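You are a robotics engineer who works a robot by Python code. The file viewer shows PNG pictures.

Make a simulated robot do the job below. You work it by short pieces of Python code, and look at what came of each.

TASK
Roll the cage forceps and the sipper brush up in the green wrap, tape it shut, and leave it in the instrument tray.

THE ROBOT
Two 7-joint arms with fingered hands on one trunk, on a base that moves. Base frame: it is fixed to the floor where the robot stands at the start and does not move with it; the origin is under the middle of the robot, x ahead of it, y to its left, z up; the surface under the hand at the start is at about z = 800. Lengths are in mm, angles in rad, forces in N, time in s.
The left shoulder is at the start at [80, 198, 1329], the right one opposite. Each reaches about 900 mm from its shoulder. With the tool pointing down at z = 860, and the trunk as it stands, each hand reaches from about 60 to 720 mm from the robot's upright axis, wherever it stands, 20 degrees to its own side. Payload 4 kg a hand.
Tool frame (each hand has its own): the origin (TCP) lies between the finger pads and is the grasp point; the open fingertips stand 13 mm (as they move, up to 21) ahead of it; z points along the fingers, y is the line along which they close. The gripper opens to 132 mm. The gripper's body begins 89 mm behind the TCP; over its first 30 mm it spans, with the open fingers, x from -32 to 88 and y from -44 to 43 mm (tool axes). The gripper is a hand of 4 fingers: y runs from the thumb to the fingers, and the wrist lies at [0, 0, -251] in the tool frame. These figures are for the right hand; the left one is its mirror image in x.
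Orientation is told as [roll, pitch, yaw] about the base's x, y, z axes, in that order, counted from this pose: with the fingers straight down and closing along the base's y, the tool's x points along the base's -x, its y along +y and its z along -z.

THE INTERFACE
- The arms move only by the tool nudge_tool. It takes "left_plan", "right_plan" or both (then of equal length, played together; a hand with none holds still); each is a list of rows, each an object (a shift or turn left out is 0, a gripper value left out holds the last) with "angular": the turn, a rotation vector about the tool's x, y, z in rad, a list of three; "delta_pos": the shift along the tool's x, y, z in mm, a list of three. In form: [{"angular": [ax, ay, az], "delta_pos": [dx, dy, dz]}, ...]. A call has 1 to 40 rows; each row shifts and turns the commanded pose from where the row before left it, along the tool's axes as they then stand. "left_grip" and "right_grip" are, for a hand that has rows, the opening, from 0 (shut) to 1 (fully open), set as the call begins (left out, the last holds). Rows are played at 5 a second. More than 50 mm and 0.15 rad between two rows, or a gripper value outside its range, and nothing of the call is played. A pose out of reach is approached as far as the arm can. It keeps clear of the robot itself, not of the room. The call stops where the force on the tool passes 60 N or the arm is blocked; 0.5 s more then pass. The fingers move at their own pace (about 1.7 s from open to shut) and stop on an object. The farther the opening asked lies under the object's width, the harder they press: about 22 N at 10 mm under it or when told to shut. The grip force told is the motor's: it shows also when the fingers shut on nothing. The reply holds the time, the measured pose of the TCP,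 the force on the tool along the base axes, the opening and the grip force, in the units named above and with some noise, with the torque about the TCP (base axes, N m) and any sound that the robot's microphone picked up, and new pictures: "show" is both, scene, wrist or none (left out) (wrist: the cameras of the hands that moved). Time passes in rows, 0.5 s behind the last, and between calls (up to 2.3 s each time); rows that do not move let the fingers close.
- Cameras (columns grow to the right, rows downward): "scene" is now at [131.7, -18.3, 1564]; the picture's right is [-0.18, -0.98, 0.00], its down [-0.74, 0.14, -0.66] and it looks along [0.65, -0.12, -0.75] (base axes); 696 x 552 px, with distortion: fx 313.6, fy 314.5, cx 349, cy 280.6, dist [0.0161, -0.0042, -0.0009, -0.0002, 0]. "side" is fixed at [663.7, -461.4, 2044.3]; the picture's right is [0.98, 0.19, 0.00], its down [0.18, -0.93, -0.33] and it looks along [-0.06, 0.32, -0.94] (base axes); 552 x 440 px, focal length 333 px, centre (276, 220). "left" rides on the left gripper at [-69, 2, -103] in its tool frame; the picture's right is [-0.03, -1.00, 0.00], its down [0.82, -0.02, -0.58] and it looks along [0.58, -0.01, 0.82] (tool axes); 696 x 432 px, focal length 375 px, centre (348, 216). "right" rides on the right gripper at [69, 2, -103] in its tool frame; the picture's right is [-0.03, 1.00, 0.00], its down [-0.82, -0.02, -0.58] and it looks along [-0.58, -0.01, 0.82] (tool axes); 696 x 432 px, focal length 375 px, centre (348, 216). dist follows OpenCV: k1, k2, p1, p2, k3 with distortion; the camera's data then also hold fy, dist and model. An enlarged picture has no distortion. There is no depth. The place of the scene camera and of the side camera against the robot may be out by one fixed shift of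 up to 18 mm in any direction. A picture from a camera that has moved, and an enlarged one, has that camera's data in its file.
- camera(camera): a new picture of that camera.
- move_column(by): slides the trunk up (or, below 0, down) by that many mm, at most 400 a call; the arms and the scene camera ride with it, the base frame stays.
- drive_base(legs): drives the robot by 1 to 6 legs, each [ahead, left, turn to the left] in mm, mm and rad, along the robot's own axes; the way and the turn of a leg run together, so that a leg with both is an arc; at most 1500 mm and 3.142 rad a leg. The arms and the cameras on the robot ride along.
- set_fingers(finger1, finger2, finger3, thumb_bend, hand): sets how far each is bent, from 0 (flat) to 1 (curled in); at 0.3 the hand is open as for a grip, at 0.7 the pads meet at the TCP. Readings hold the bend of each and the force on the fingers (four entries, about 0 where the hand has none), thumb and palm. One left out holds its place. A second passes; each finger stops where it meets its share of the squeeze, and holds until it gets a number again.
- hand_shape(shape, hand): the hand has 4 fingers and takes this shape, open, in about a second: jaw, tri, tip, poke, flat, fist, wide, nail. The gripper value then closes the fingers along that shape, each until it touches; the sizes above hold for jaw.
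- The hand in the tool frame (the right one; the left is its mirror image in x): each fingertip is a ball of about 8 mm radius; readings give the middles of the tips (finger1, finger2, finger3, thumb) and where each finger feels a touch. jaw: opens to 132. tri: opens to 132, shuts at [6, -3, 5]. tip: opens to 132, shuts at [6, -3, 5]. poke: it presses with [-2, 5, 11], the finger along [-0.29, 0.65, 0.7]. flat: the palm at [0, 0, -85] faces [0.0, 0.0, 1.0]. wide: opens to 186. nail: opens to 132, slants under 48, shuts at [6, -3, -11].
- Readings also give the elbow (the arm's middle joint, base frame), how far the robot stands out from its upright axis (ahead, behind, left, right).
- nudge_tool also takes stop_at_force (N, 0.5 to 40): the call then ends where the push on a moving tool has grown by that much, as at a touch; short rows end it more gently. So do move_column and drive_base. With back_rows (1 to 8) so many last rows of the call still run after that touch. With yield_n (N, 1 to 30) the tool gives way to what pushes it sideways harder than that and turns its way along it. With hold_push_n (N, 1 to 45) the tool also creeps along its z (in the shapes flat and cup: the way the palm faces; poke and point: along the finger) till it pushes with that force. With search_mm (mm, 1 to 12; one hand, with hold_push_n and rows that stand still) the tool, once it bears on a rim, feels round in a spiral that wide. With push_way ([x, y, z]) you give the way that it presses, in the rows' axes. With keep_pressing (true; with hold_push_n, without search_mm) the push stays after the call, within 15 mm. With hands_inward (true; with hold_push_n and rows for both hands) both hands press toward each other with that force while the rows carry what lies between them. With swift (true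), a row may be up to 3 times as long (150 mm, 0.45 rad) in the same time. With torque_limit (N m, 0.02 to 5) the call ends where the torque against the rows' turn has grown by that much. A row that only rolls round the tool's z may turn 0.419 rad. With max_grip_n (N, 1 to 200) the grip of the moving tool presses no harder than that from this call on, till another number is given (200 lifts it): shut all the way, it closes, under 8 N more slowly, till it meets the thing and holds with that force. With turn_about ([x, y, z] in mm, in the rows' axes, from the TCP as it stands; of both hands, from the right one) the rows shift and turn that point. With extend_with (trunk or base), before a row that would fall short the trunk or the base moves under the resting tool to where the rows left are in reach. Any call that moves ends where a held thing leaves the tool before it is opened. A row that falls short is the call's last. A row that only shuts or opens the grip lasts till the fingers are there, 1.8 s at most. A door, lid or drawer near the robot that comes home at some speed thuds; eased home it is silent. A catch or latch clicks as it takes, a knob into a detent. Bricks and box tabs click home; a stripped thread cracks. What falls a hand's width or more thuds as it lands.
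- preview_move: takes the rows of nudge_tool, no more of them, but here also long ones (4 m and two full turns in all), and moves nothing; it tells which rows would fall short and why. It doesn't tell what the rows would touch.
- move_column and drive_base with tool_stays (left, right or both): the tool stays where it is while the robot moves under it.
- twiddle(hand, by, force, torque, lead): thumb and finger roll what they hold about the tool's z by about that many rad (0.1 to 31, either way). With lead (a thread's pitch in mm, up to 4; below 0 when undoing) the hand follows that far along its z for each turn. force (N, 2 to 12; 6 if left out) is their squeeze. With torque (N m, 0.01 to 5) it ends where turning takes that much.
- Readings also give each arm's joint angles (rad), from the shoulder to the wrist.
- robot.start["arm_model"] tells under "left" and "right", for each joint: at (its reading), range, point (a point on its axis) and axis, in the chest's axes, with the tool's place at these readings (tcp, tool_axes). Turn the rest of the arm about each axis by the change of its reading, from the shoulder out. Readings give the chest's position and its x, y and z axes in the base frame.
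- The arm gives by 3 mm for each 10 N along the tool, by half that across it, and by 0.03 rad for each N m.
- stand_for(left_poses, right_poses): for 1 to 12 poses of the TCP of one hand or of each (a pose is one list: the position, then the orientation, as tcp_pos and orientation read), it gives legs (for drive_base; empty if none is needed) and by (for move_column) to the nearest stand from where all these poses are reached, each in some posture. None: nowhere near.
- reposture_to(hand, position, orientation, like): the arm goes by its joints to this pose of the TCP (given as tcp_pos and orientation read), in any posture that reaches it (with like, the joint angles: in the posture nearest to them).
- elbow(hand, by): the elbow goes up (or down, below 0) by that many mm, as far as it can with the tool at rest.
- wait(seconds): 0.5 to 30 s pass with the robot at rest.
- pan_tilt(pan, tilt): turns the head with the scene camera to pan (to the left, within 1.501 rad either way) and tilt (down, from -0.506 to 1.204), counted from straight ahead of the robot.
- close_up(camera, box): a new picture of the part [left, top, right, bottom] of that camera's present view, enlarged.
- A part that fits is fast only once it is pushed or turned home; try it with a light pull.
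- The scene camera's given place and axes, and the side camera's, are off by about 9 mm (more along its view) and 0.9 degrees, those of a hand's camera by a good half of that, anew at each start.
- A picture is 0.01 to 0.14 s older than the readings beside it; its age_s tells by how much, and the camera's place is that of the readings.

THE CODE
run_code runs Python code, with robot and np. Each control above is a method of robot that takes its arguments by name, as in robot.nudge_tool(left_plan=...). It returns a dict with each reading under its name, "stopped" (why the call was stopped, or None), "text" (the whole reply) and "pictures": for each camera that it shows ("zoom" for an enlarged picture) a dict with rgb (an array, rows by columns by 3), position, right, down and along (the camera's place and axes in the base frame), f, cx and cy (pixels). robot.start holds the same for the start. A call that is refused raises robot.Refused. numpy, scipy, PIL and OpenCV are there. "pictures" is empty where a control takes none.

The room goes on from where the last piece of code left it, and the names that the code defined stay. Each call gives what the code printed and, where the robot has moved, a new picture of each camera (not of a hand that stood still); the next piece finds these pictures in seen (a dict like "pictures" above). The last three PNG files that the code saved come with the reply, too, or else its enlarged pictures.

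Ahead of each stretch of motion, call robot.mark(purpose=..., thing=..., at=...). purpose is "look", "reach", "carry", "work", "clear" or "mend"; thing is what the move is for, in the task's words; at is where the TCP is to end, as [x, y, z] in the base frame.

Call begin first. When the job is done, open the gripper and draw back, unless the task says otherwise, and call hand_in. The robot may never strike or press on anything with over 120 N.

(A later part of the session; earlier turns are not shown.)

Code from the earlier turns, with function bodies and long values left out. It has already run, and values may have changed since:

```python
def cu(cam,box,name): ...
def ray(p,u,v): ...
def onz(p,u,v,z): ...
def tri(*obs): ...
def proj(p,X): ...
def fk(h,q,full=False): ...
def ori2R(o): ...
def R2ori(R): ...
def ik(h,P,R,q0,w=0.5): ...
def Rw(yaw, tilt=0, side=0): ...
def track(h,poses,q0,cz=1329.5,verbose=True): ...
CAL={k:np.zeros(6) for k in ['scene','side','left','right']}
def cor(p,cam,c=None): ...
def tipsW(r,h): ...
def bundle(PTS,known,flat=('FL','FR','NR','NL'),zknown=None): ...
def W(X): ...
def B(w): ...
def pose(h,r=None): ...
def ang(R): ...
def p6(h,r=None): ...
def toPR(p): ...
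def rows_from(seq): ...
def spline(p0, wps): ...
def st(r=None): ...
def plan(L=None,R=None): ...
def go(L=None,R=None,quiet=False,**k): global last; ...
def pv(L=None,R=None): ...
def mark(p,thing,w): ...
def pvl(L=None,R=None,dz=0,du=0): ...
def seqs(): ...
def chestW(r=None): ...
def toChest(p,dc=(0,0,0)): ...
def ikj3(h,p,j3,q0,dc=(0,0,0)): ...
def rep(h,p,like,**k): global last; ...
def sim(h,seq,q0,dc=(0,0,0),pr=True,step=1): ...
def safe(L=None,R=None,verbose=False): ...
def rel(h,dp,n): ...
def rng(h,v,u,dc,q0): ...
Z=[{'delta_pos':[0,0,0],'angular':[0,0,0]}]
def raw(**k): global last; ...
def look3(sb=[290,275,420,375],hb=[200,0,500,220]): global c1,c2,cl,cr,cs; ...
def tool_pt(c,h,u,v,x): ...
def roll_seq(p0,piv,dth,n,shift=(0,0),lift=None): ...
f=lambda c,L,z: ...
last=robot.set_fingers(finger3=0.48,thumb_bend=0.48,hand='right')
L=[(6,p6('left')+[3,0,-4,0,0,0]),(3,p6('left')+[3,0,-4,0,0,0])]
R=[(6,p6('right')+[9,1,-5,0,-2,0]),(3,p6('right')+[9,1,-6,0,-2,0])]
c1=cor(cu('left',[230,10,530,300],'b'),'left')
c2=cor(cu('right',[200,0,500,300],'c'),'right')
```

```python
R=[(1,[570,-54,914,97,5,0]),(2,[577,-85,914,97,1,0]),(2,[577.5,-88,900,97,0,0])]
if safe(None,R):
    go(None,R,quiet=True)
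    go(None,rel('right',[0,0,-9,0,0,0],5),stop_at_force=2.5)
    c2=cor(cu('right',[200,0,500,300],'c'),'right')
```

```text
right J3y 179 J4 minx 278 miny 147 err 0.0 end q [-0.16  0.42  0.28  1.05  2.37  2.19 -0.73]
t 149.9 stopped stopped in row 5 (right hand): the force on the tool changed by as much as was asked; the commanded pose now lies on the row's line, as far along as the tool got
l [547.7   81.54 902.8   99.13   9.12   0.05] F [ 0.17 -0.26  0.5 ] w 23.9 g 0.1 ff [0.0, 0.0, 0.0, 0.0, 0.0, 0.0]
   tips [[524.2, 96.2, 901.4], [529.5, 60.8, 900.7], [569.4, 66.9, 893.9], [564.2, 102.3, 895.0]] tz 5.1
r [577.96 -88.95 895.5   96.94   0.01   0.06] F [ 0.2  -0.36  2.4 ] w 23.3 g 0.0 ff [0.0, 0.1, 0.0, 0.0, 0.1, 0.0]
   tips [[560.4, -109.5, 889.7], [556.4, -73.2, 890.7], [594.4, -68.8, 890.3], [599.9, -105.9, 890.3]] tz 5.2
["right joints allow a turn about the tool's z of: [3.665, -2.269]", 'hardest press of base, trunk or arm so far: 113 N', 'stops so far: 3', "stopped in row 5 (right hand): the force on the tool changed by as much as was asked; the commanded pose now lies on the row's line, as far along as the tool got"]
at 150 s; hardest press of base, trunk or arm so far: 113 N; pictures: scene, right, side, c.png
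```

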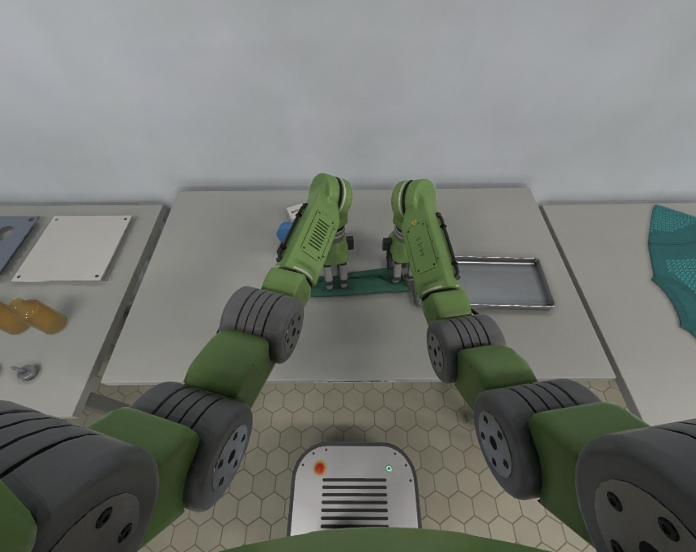

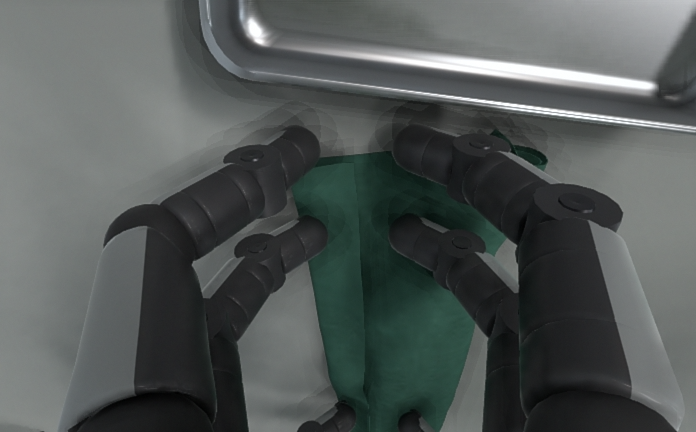

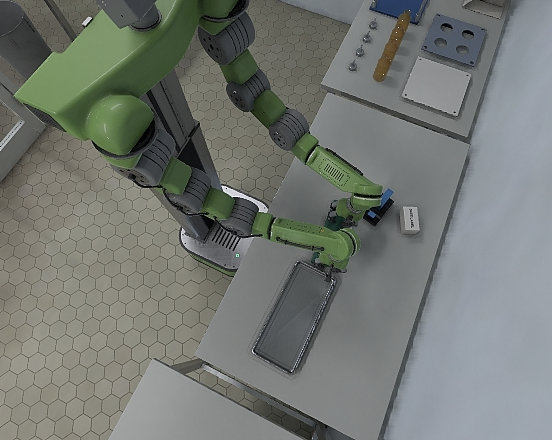

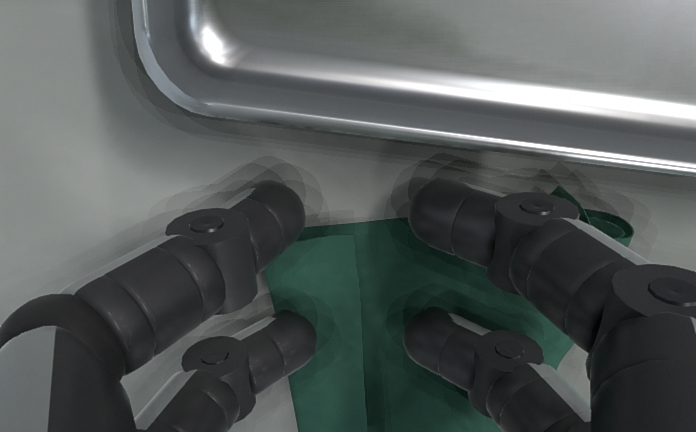

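```python
go([(2,[546.5,81.5,899,99,11,0]),(2,[546.5,81.5,898.5,99,11,0])],None,hold_push_n=4.5)
def row(dz=0,ax=0): return {'delta_pos':[0,0,dz],'angular':[ax,0,0]}
raw(left_plan=[row(2.5),row(1.0)]+Z*5,right_plan=[row(1.4)]+Z*6,left_grip=0,right_grip=0,hold_push_n=5,max_grip_n=14)
c1=cor(cu('left',[230,10,530,300],'b'),'left');c2=cor(cu('right',[200,60,500,360],'c'),'right')
```

```text
t 151.2 stopped None
l [546.64  82.82 901.2   99.19  10.92   0.1 ] F [ 1.17 -0.52  4.8 ] w 24.2 g 0.1 ff [1.4, 0.0, 0.1, 0.1, 0.0, 0.1]
   tips [[523.1, 97.4, 900.6], [528.4, 62.0, 899.7], [568.1, 68.2, 891.6], [562.9, 103.6, 892.9]] tz 5.1
r [578.   -88.32 894.5   96.94  -0.11   0.07] F [0.05 0.22 1.  ] w 23.6 g 0.1 ff [0.0, 0.0, 0.0, 0.1, 0.0, 0.1]
   tips [[560.5, -108.9, 888.6], [556.5, -72.6, 889.7], [596.0, -67.7, 888.8], [599.9, -105.3, 889.3]] tz 5.4
["left joints allow a turn about the tool's z of: [2.793, -3.491]", 'hardest press of base, trunk or arm so far: 113 N', 'stops so far: 3']
t 153.1 stopped None
l [547.7   81.95 902.1   99.16  10.78  -0.05] F [ 0.17 -0.26  4.4 ] w 5.2 g 7.6 ff [5.0, 3.6, 0.1, 0.1, 0.1, 0.0]
   tips [[535.2, 98.5, 899.0], [534.2, 62.1, 899.9], [553.8, 65.1, 897.1], [553.8, 101.6, 895.5]] tz 4.8
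r [577.14 -87.41 896.4   96.94  -0.35  -0.02] F [-0.87 -0.64  7.  ] w 0.1 g 13.2 ff [0.0, 0.0, 0.0, 0.0, 0.0, 0.0]
   tips [[572.2, -106.8, 889.4], [568.0, -70.2, 890.0], [582.0, -69.1, 890.5], [582.2, -106.4, 890.3]] tz 6.3
["left joints allow a turn about the tool's z of: [2.793, -3.491]", "right joints allow a turn about the tool's z of: [3.665, -2.269]", 'hardest press of base, trunk or arm so far: 113 N', 'stops so far: 3']
at 154 s; hardest press of base, trunk or arm so far: 113 N; pictures: scene, right, left, side, b.png, c.png
```

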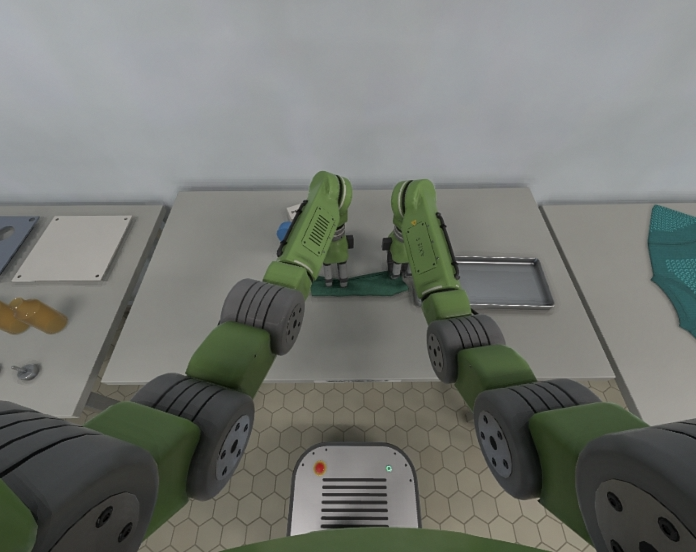

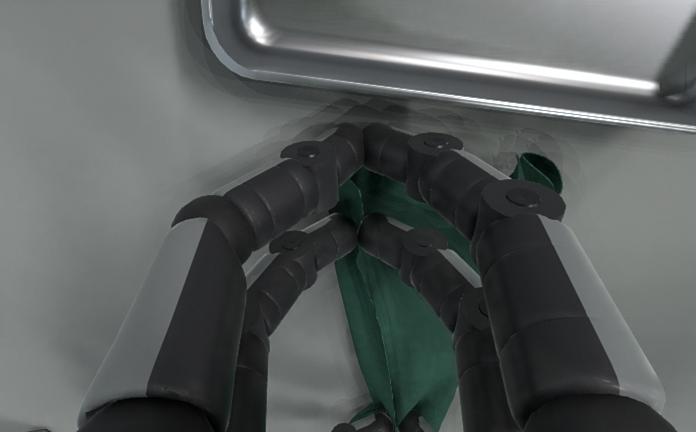

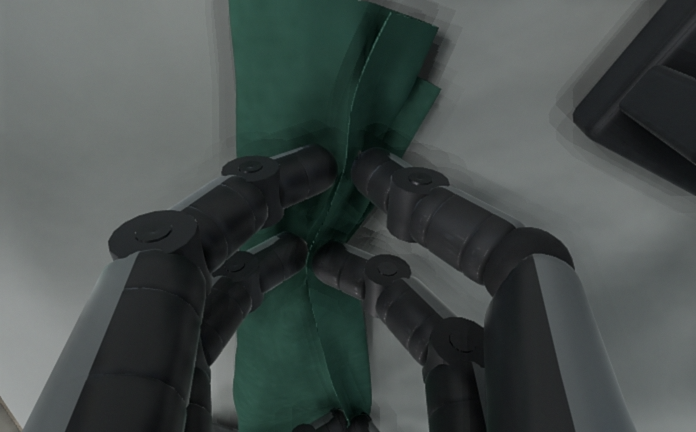

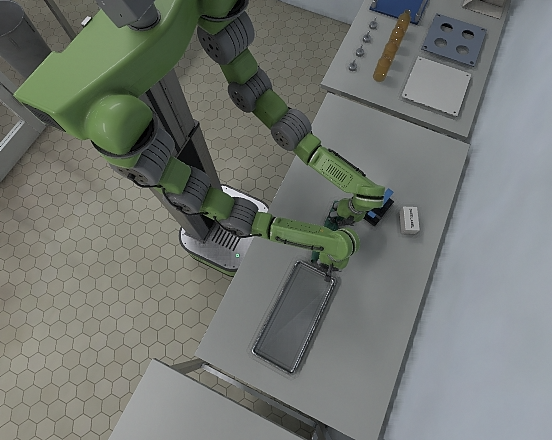

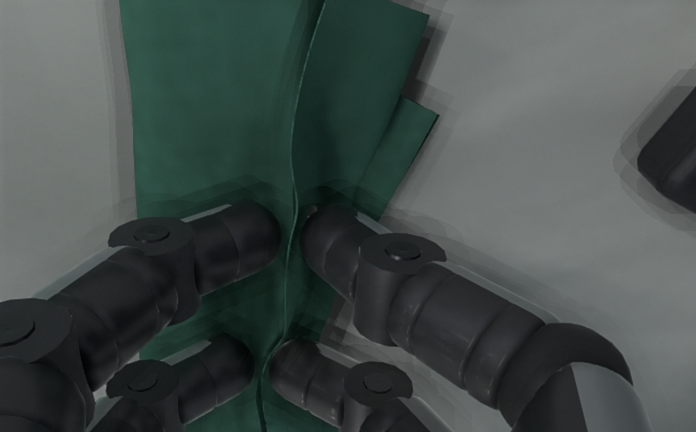

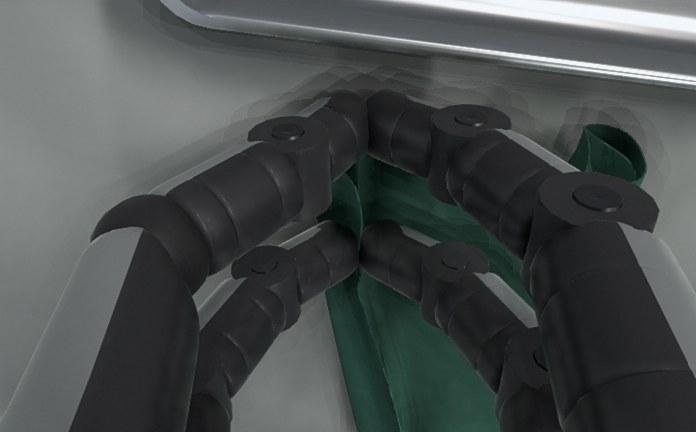

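```python
print(last['left_touch'],last['left_fingertips'],last.get('left_finger bends'))
r=last;Rm=ori2R(r['left_orientation'])
for t in last['left_touch']:
    if t is not None: print(W(np.array(r['left_tcp_pos'])+Rm@np.array(t)).round(1))
print(last['text'])
```

```text
[[-14.2, 6.9, 13.8], [22.3, 13.8, 13.0], None, None] [[-18.2, 8.9, 5.4], [17.6, 15.8, 4.7], [17.7, -4.2, 3.8], [-18.2, -10.3, 5.3]] None
[536.2  94.9 890.2]
[535.4  57.7 891.2]
t: 153.1
left_tcp_pos: [800.6, -5.4, 902.1]
left_orientation: [0.186, -0.029, 1.472]
left_ft_force: [0.1, -0.3, 4.4]
left_mean force: [0.39, -0.01, 5.72]
left_moment: [-0.08, 0.01, -0.04]
left_gripper_width: 5.2
left_grip_force: 7.6
left_shape: jaw
left_bend: [0.69, 0.65, 0.72, 0.68]
left_finger forces: [5.0, 3.6, 0.1, 0.1, 0.1, 0.0]
left_fingertips: [[-18.2, 8.9, 5.4], [17.6, 15.8, 4.7], [17.7, -4.2, 3.8], [-18.2, -10.3, 5.3]]
left_touch: [[-14.2, 6.9, 13.8], [22.3, 13.8, 13.0], -, -]
left_joint angles: [-0.271, 0.424, 0.635, 0.513, 2.429, 2.178, -0.33]
left_elbow: [580.2, 135.8, 1185.2]
right_tcp_pos: [786.2, -176.7, 896.4]
right_orientation: [-0.006, 0.001, 1.436]
right_ft_force: [-1.0, -0.4, 7.0]
right_mean force: [0.62, -0.05, 5.55]
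right_moment: [0.08, 0.02, 0.0]
right_gripper_width: 0.1
right_grip_force: 13.2
right_shape: jaw
right_bend: [0.7, 0.7, 0.7, 0.7]
right_finger forces: [0.0, 0.0, 0.0, 0.0, 0.0, 0.0]
right_fingertips: [[18.6, 7.3, 7.0], [-18.2, 7.0, 6.3], [-17.6, -7.0, 5.9], [19.5, -2.7, 6.1]]
right_joint angles: [-0.159, 0.405, 0.284, 1.065, 2.381, 2.173, -0.721]
right_elbow: [477.0, -148.6, 1127.2]
left joints allow a turn about the tool's z of: [2.793, -3.491]
right joints allow a turn about the tool's z of: [3.665, -2.269]
trunk travel left (down, up): [-798.0, 42.0]
robot x, y, heading: [249.3, 82.5, -0.254]
stands out: [660.0, 275.0, 281.0, 276.0]
chest position: [253.8, 82.1, 1387.5]
chest axes: [[0.9677, -0.2523, -0.0017], [0.2523, 0.9677, 0.0002], [0.0016, -0.0006, 1.0]]
head pan, tilt: [0.0, 0.998]
hardest press of base, trunk or arm so far: 113 N
stops so far: 3
at 154 s; hardest press of base, trunk or arm so far: 113 N; pictures: none, as the robot has not moved
```

```python
L=[(3,[547,82,912,99,9,0]),(4,[532,82,936,96,4,0])]
R=[(3,[575,-87,908,97,0,0]),(4,[553,-87,938,95,0,0])]
if safe(L,R):
    mark('mend','green wrap',[450,82,920])
    go(L,R)
    cs=cor(cu('scene',[295,235,425,325],'a'),'scene')
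```

```text
left J3y 179 J4 minx 260 miny 135 err 0.0 end q [-0.29  0.16  0.89  0.68  2.34  2.27 -0.42]
right J3y 186 J4 minx 260 miny 165 err 0.0 end q [-0.17  0.28  0.45  1.16  2.21  2.43 -0.85]
t 158.4 stopped None
l [530.28  81.74 933.8   95.71   3.99   0.18] F [-0.    0.41  0.8 ] w 1.3 g 14.2 ff [0.0, 0.1, 0.0, 0.0, 0.1, 0.0]
   tips [[523.7, 100.0, 930.6], [514.2, 62.4, 929.3], [527.5, 64.5, 934.1], [535.6, 102.0, 928.1]] tz 3.6
r [552.69 -87.19 932.5   94.77   0.17  -0.01] F [-0.93  0.38 -0.4 ] w 0.1 g 13.8 ff [0.0, 0.0, 0.1, 0.0, 0.0, 0.1]
   tips [[546.9, -106.3, 925.5], [544.2, -69.6, 926.2], [558.2, -69.1, 926.6], [557.0, -106.4, 926.4]] tz 6.3
["left joints allow a turn about the tool's z of: [2.793, -3.665]", "right joints allow a turn about the tool's z of: [3.84, -2.269]", 'hardest press of base, trunk or arm so far: 113 N', 'stops so far: 3']
at 159 s; hardest press of base, trunk or arm so far: 113 N; pictures: scene, right, left, side, a.png
```

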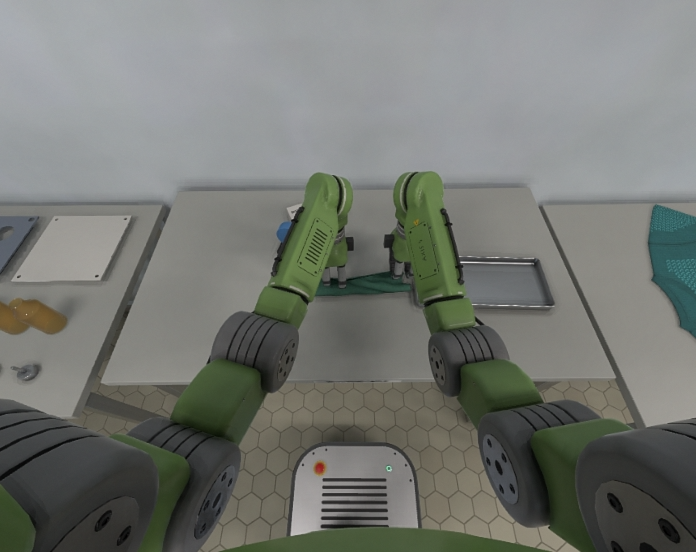

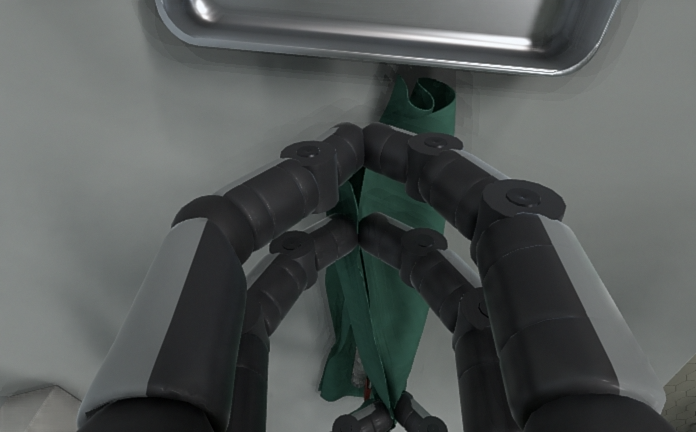

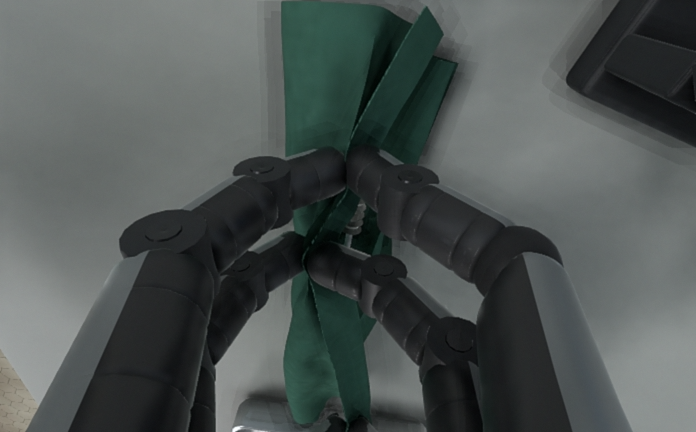

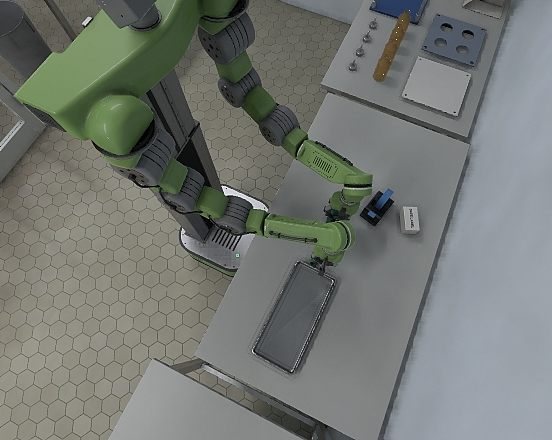

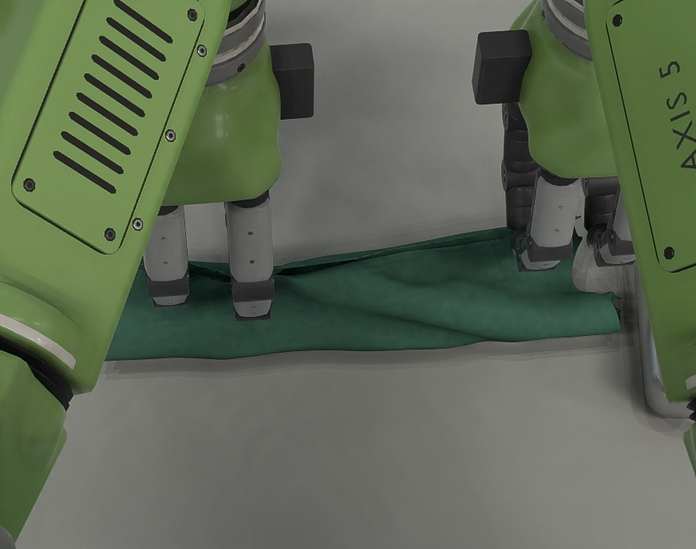

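```python
L=[(4,[500,82,946,92,0,0]),(5,[452,82,930,90,0,0])]
R=[(4,[508,-87,958,92,0,0]),(5,[447,-87,936,90,0,0])]
if safe(L,R):
    go(L,R)
    cs=cor(cu('scene',[295,235,425,325],'a'),'scene')
```

```text
left J3y 190 J4 minx 172 miny 142 err 0.0 end q [-0.36 -0.28  1.11  0.99  2.3   2.3  -0.48]
right J3y 189 J4 minx 165 miny 166 err 0.0 end q [-0.21 -0.15  0.67  1.47  2.04  2.64 -0.88]
t 162.9 stopped None
l [452.45  81.32 929.6   90.13  -0.06   0.  ] F [-0.94 -0.35  0.4 ] w 1.3 g 14.2 ff [0.0, 0.0, 0.1, 0.0, 0.0, 0.1]
   tips [[448.9, 99.0, 927.1], [434.9, 63.6, 924.1], [448.0, 64.4, 929.8], [461.6, 99.8, 923.9]] tz 3.4
r [447.21 -87.41 937.1   90.13  -0.23   0.06] F [-0.48 -0.54 -0.4 ] w 0.1 g 14.2 ff [0.0, 0.0, 0.0, 0.0, 0.1, 0.0]
   tips [[440.0, -106.0, 930.1], [440.2, -69.2, 930.8], [454.2, -69.8, 931.2], [450.0, -106.9, 931.0]] tz 6.3
["left joints allow a turn about the tool's z of: [2.618, -3.84]", "right joints allow a turn about the tool's z of: [4.014, -2.443]", 'hardest press of base, trunk or arm so far: 113 N', 'stops so far: 3']
at 163 s; hardest press of base, trunk or arm so far: 113 N; pictures: scene, right, left, side, a.png
```

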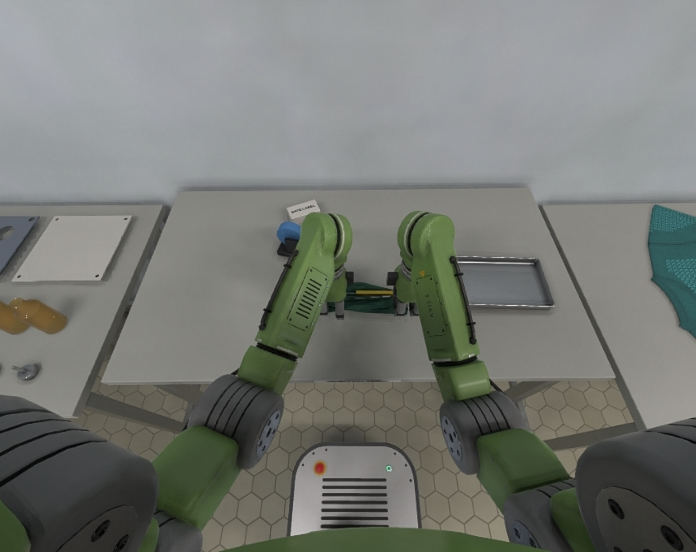

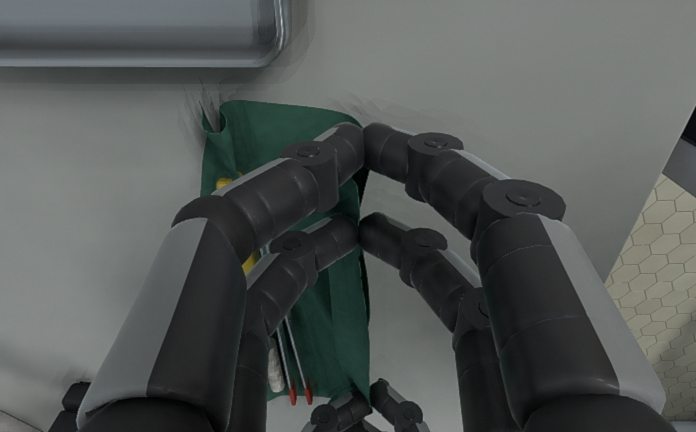

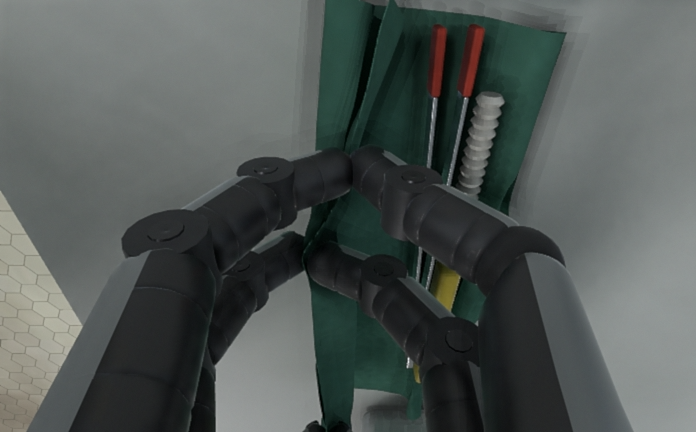

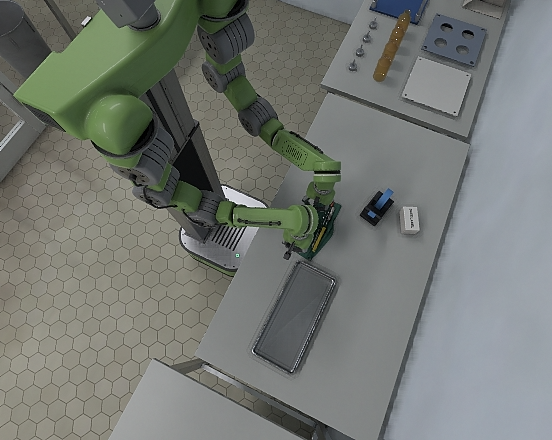

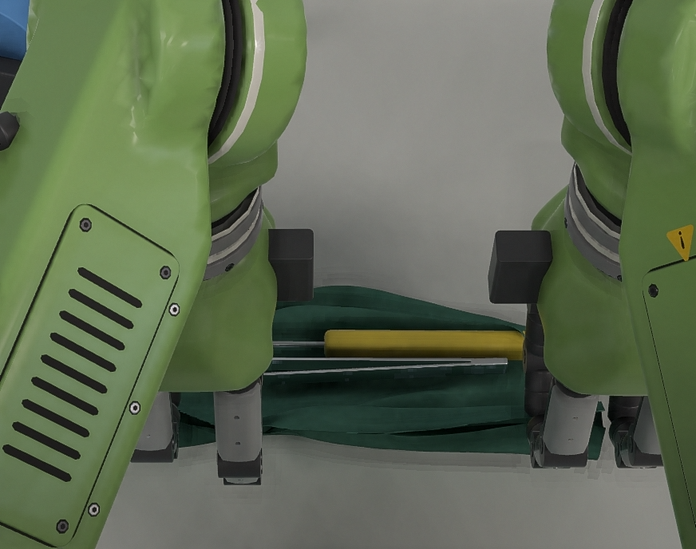

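```python
c1=cor(cu('left',[290,0,620,220],'b'),'left');c2=cor(cu('right',[150,70,450,260],'c'),'right')
cd=cor(cu('side',[285,180,365,270],'a'),'side') if 'side' in CAL else cu('side',[285,180,365,270],'a')
print(CAL.keys())
```

```text
dict_keys(['scene', 'side', 'left', 'right'])
at 166 s; hardest press of base, trunk or arm so far: 113 N; pictures: b.png, c.png, a.png
```

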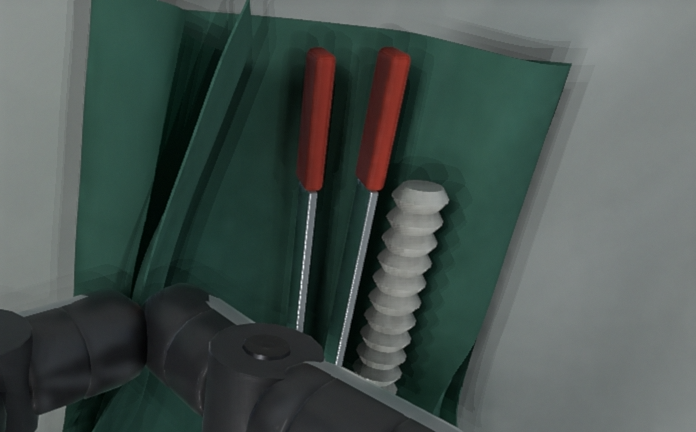

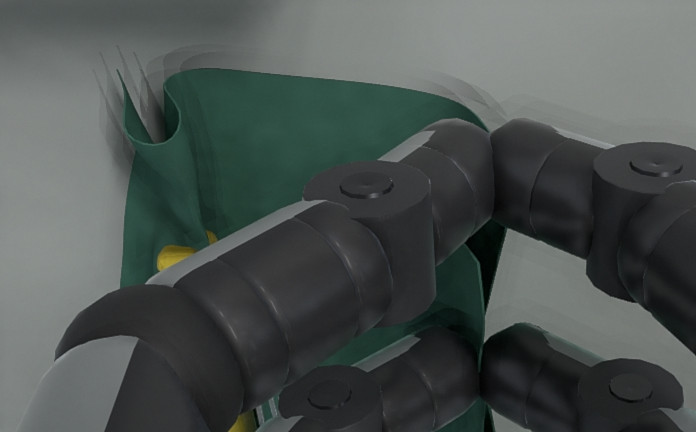

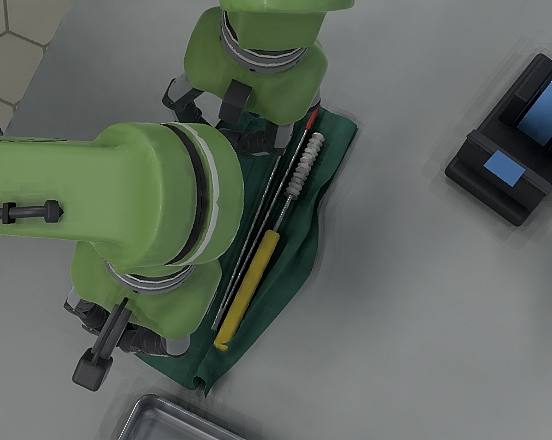

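```python
c2=cor(cu('right',[195,150,275,210],'c'),'right')
cd2=cor(cu('side',[305,238,345,268],'a'),'side')
print('forceps tips',f(c1,[(320,48),(394,48)],891),'bristle end',f(c1,[(422,185)],890),'edge',f(c1,[(250,14),(410,33),(571,64),(520,220),(470,350)],883))
```

```text
forceps tips [[486.0, 140.0], [499.0, 141.0]] bristle end [[510.0, 117.0]] edge [[475.0, 144.0], [504.0, 142.0], [534.0, 138.0], [534.0, 108.0], [533.0, 78.0]]
at 168 s; hardest press of base, trunk or arm so far: 113 N; pictures: c.png, a.png
```

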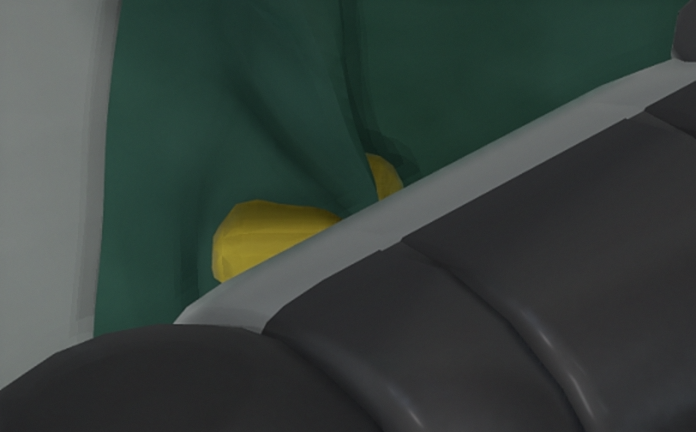

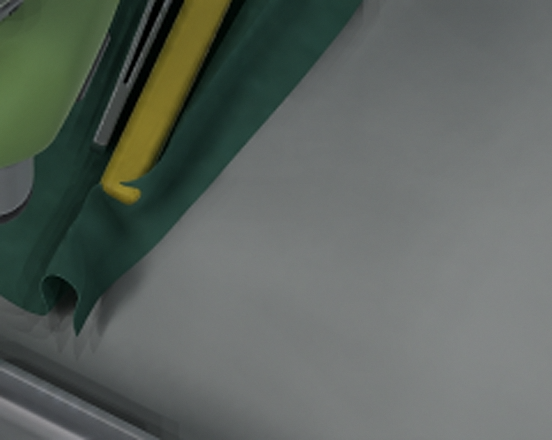

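```python
L=[(5,[424,82,908,90,0,0]),(6,[388,82,902,90,0,0])]
R=[(5,[415,-87,910,90,0,0]),(6,[374,-87,902,90,0,0])]
if safe(L,R):
    go(L,R)
    cs=cor(cu('scene',[295,265,425,355],'a'),'scene')
```

```text
left J3y 214 J4 minx 115 miny 161 err 0.0 end q [-0.43 -0.5   1.09  1.19  2.34  2.24 -0.37]
right J3y 202 J4 minx 92 miny 178 err 0.0 end q [-0.26 -0.34  0.57  1.72  2.14  2.53 -0.74]
t 173.1 stopped None
l [388.08  81.63 901.9   90.13   0.06  -0.  ] F [ 0.   -0.41  0.  ] w 1.2 g 14.1 ff [0.0, 0.0, 0.0, 0.0, 0.0, 0.0]
   tips [[384.5, 99.3, 899.4], [370.5, 63.9, 896.4], [383.6, 64.7, 902.1], [398.1, 99.9, 897.4]] tz 3.1
r [375.95 -87.66 902.2   90.13   0.29  -0.  ] F [ 0.31  0.39 -0.4 ] w 0.1 g 13.6 ff [0.0, 0.1, 0.0, 0.1, 0.0, 0.0]
   tips [[368.7, -106.3, 895.2], [368.9, -69.5, 895.9], [382.9, -70.0, 896.3], [378.7, -107.2, 896.1]] tz 6.3
["left joints allow a turn about the tool's z of: [2.793, -3.665]", "right joints allow a turn about the tool's z of: [3.84, -2.443]", 'hardest press of base, trunk or arm so far: 113 N', 'stops so far: 3']
at 173 s; hardest press of base, trunk or arm so far: 113 N; pictures: scene, right, left, side, a.png
```

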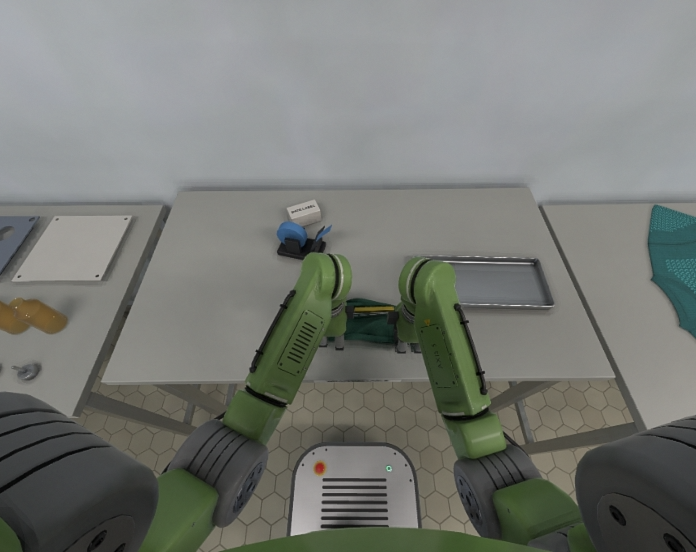

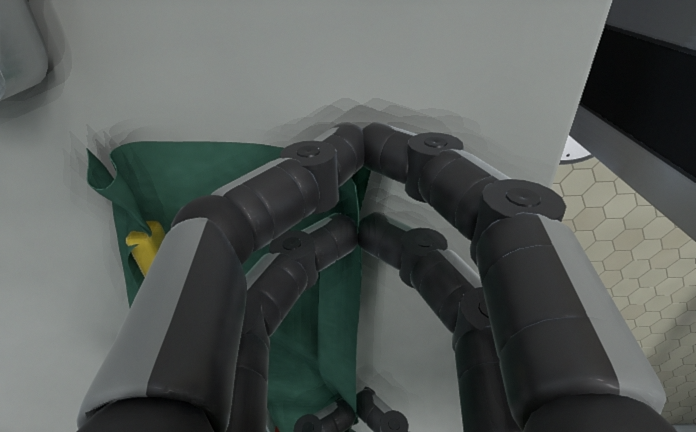

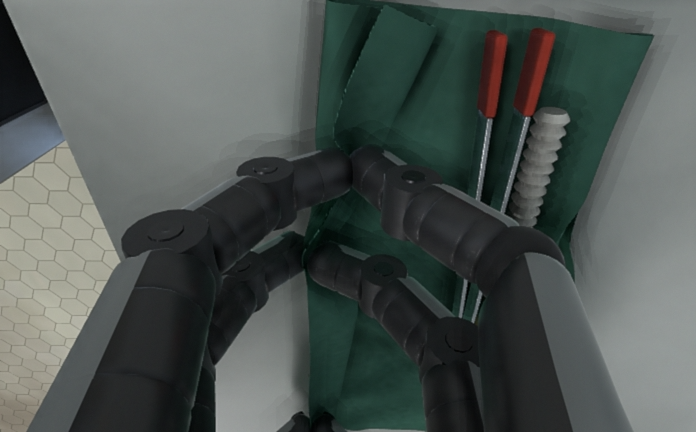

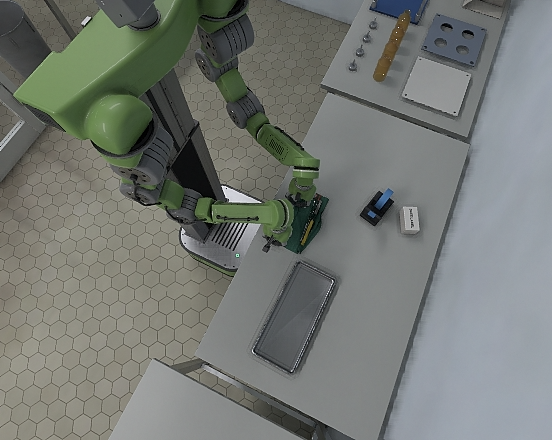

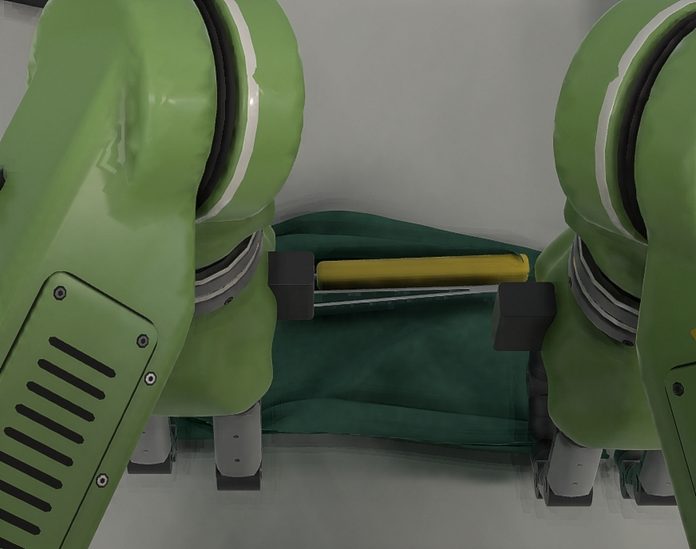

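```python
c1=cor(cu('left',[300,0,680,240],'b'),'left');c2=cor(cu('right',[60,130,260,310],'c'),'right')
cd=cor(cu('side',[275,185,350,265],'a'),'side')
```

```text
at 176 s; hardest press of base, trunk or arm so far: 113 N; pictures: b.png, c.png, a.png
```

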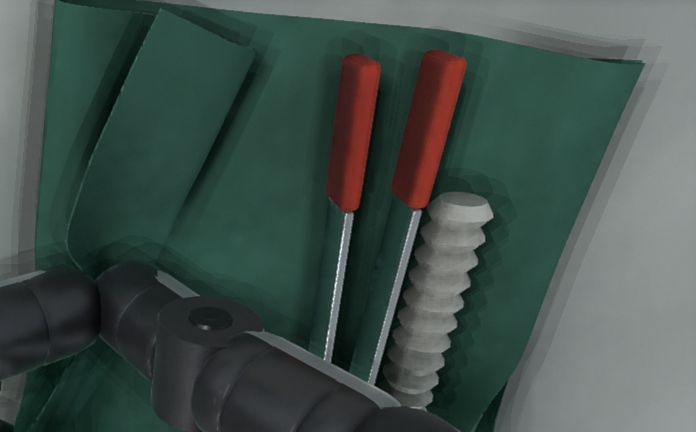

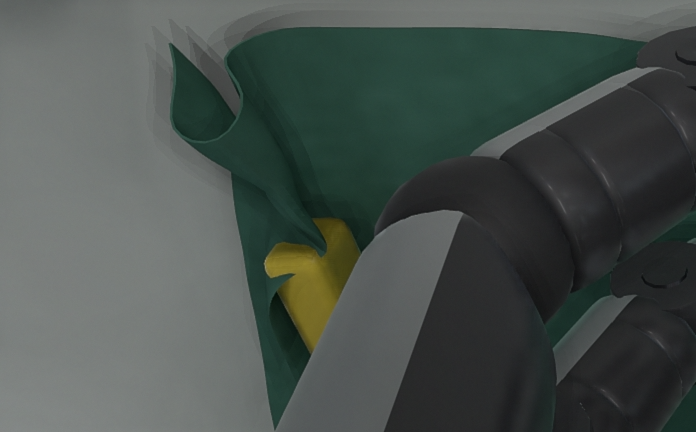

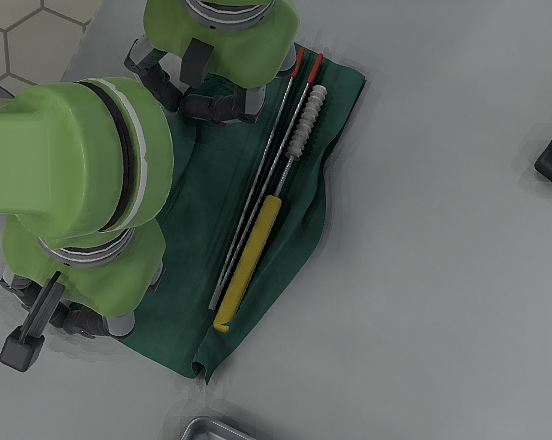

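```python
go([(4,[388,82,905,90,0,0])],[(4,[378,-85,905,90,0,0])],left_grip=0.17,right_grip=0.17)
c1=cor(cu('left',[200,0,520,300],'b'),'left');c2=cor(cu('right',[200,100,500,400],'c'),'right')
cs=cor(cu('scene',[305,285,425,365],'a'),'scene')
```

```text
t 179.1 stopped None
l [388.87  82.56 904.6   90.13   0.06  -0.  ] F [-0.44  0.09  0.4 ] w 23.5 g 0.0 ff [0.1, 0.0, 0.0, 0.0, 0.0, 0.0]
   tips [[369.1, 100.9, 899.5], [369.7, 64.5, 899.6], [408.7, 64.2, 899.5], [408.8, 100.7, 899.7]] tz 5.0
r [375.75 -85.34 905.3   90.01  -0.17   0.  ] F [ 0.32 -0.43 -0.6 ] w 22.6 g 0.0 ff [0.1, 0.0, 0.0, 0.0, 0.1, 0.0]
   tips [[356.5, -103.6, 900.0], [356.1, -66.9, 900.3], [394.6, -67.0, 900.3], [395.1, -104.5, 899.8]] tz 5.2
["left joints allow a turn about the tool's z of: [2.793, -3.665]", "right joints allow a turn about the tool's z of: [3.84, -2.443]", 'hardest press of base, trunk or arm so far: 113 N', 'stops so far: 3']
at 179 s; hardest press of base, trunk or arm so far: 113 N; pictures: scene, right, left, side, b.png, c.png, a.png
```

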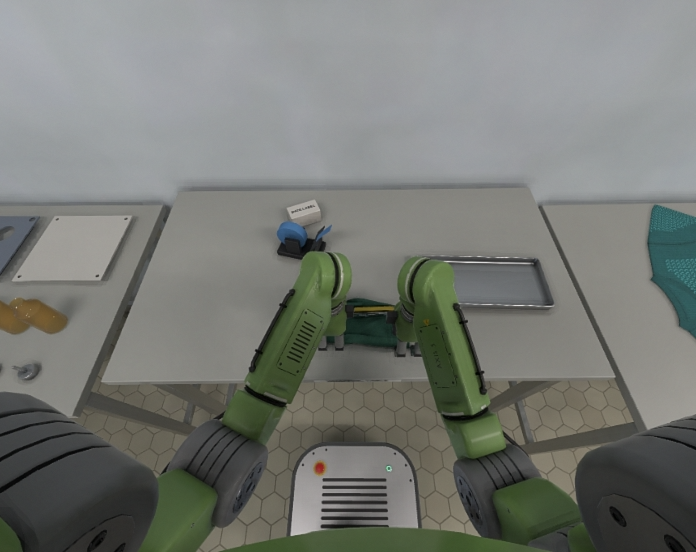

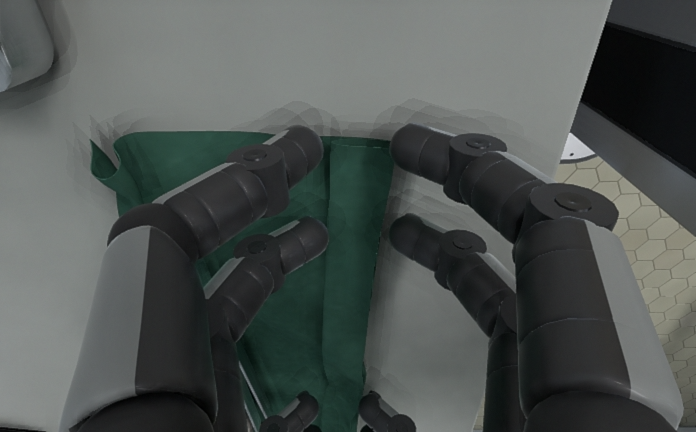

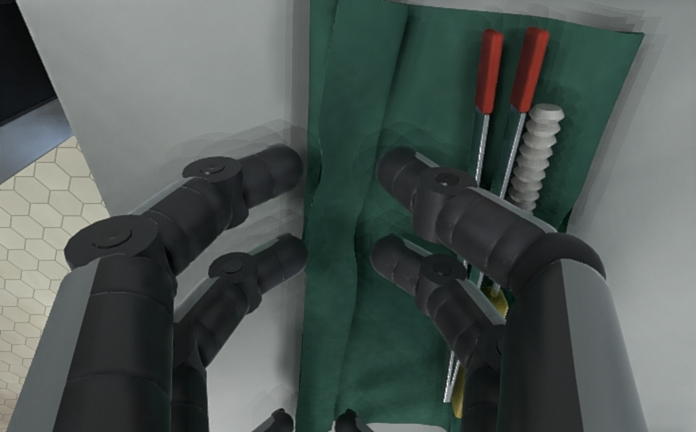

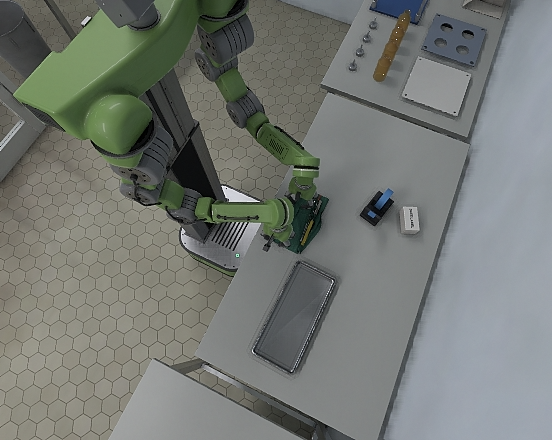

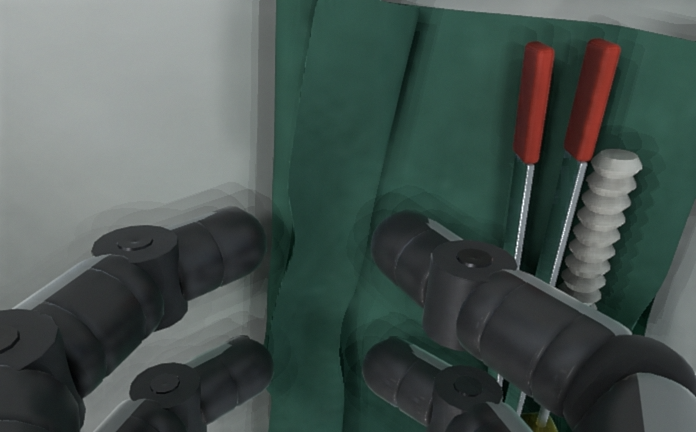

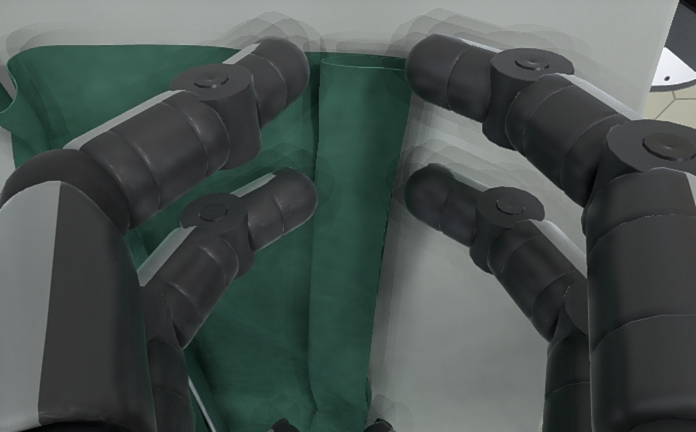

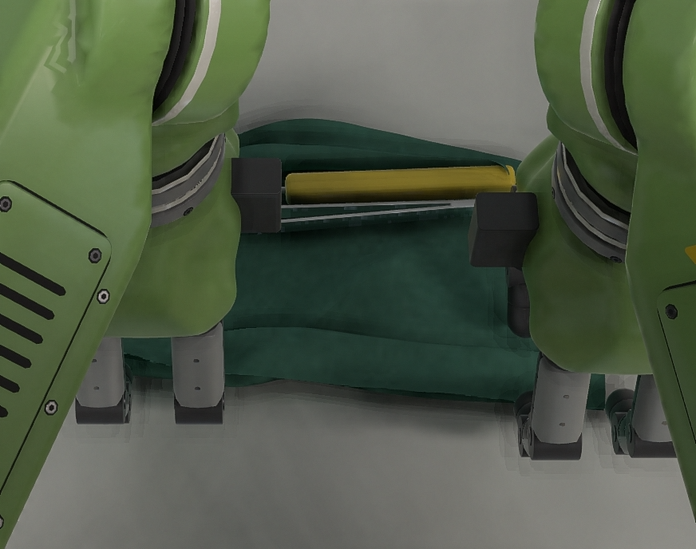

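```python
print('L',f(c1,[(274,10),(272,250),(268,400)],884),f(c1,[(317,5),(293,160),(291,260),(277,320)],888),f(c1,[(417,10),(378,200),(345,330),(343,420)],887))
print('R',f(c2,[(410,75),(388,240),(367,400)],887),f(c2,[(321,62),(313,250),(310,380)],887))
L=[(1,[386,82,909,90,1,0]),(2,[374,82,908,90,3,0]),(2,[374,82,899,90,3,0])]
R=[(1,[374,-82,909,90,1,0]),(2,[357,-66,908,90,3,0]),(2,[357,-66,899,90,3,0])]
L2=L+[(10,[326,82,896,90,3,0])];R2=R+[(10,[311,-66,896,90,3,0])]
print(safe(L2,R2))
```

```text
L [[378.0, 147.0], [375.0, 92.0], [372.0, 37.0]] [[387.0, 148.0], [381.0, 117.0], [380.0, 91.0], [376.0, 72.0]] [[406.0, 148.0], [401.0, 108.0], [395.0, 68.0], [396.0, 32.0]]
R [[361.0, -95.0], [365.0, -36.0], [373.0, 59.0]] [[384.0, -99.0], [390.0, -32.0], [396.0, 43.0]]
left J3y 231 J4 minx 75 miny 179 err 0.0 end q [-0.49 -0.68  1.12  1.33  2.34  2.29 -0.33]
right J3y 212 J4 minx 52 miny 191 err 0.0 end q [-0.39 -0.48  0.57  1.83  2.11  2.58 -0.66]
True
at 179 s; hardest press of base, trunk or arm so far: 113 N; pictures: scene, side
```

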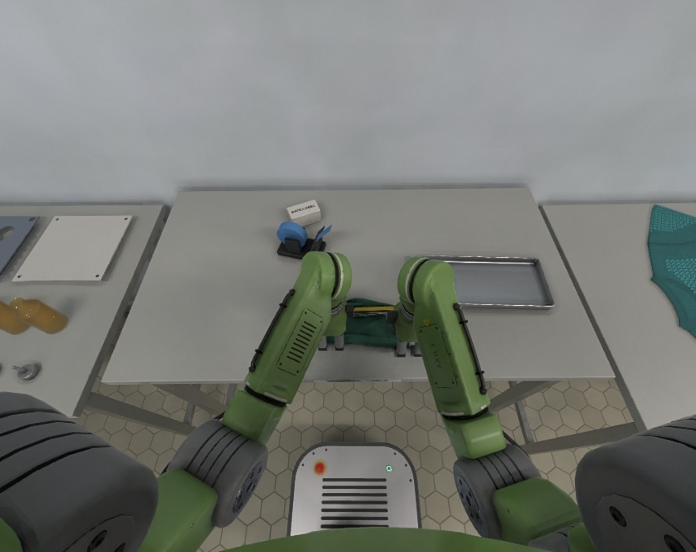

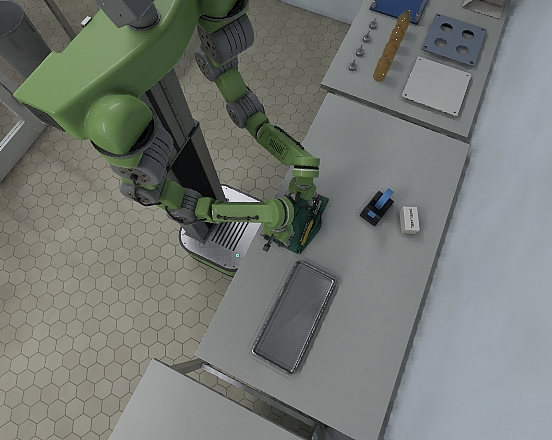

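```python
L=[(1,[385,82,909,90,1,0]),(2,[367,82,908,90,3,0]),(2,[367,82,898,90,3,0])]
R=[(1,[372,-82,909,90,1,0]),(2,[353,-66,908,90,3,0]),(2,[353,-66,898,90,3,0])]
mark('mend','green wrap',[321,82,896])
go(L,R,quiet=True)
pl,pr=p6('left'),p6('right')
L=[(2,pl+[0,0,-1.5,0,0,0]),(11,pl+[-46,0,-2.5,0,0,0])]
R=[(2,pr+[0,0,-1.5,0,0,0]),(11,pr+[-44,0,-2.5,0,0,0])]
go(L,R,hold_push_n=2.0)
cs=cor(cu('scene',[295,280,425,380],'a'),'scene')
```

```text
t 183.6 stopped None
l [320.18  82.77 897.4   89.72   3.09  -0.1 ] F [ 0.25 -0.56 -0.2 ] w 23.5 g 0.1 ff [0.0, 0.0, 0.0, 0.0, 0.0, 0.0]
   tips [[300.3, 101.3, 893.3], [300.6, 64.9, 893.5], [338.3, 64.7, 892.3], [340.0, 100.8, 891.4]] tz 4.8
r [310.18 -64.67 896.    90.     2.92  -0.17] F [1.08 0.59 1.  ] w 21.9 g 0.1 ff [0.0, 0.0, 0.0, 0.0, 0.0, 0.0]
   tips [[290.6, -83.0, 891.8], [291.5, -46.6, 892.6], [328.7, -46.4, 889.9], [329.2, -83.9, 889.5]] tz 5.0
["left joints allow a turn about the tool's z of: [2.793, -3.665]", "right joints allow a turn about the tool's z of: [3.84, -2.618]", 'hardest press of base, trunk or arm so far: 113 N', 'stops so far: 3']
at 184 s; hardest press of base, trunk or arm so far: 113 N; pictures: scene, right, left, side, a.png
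```

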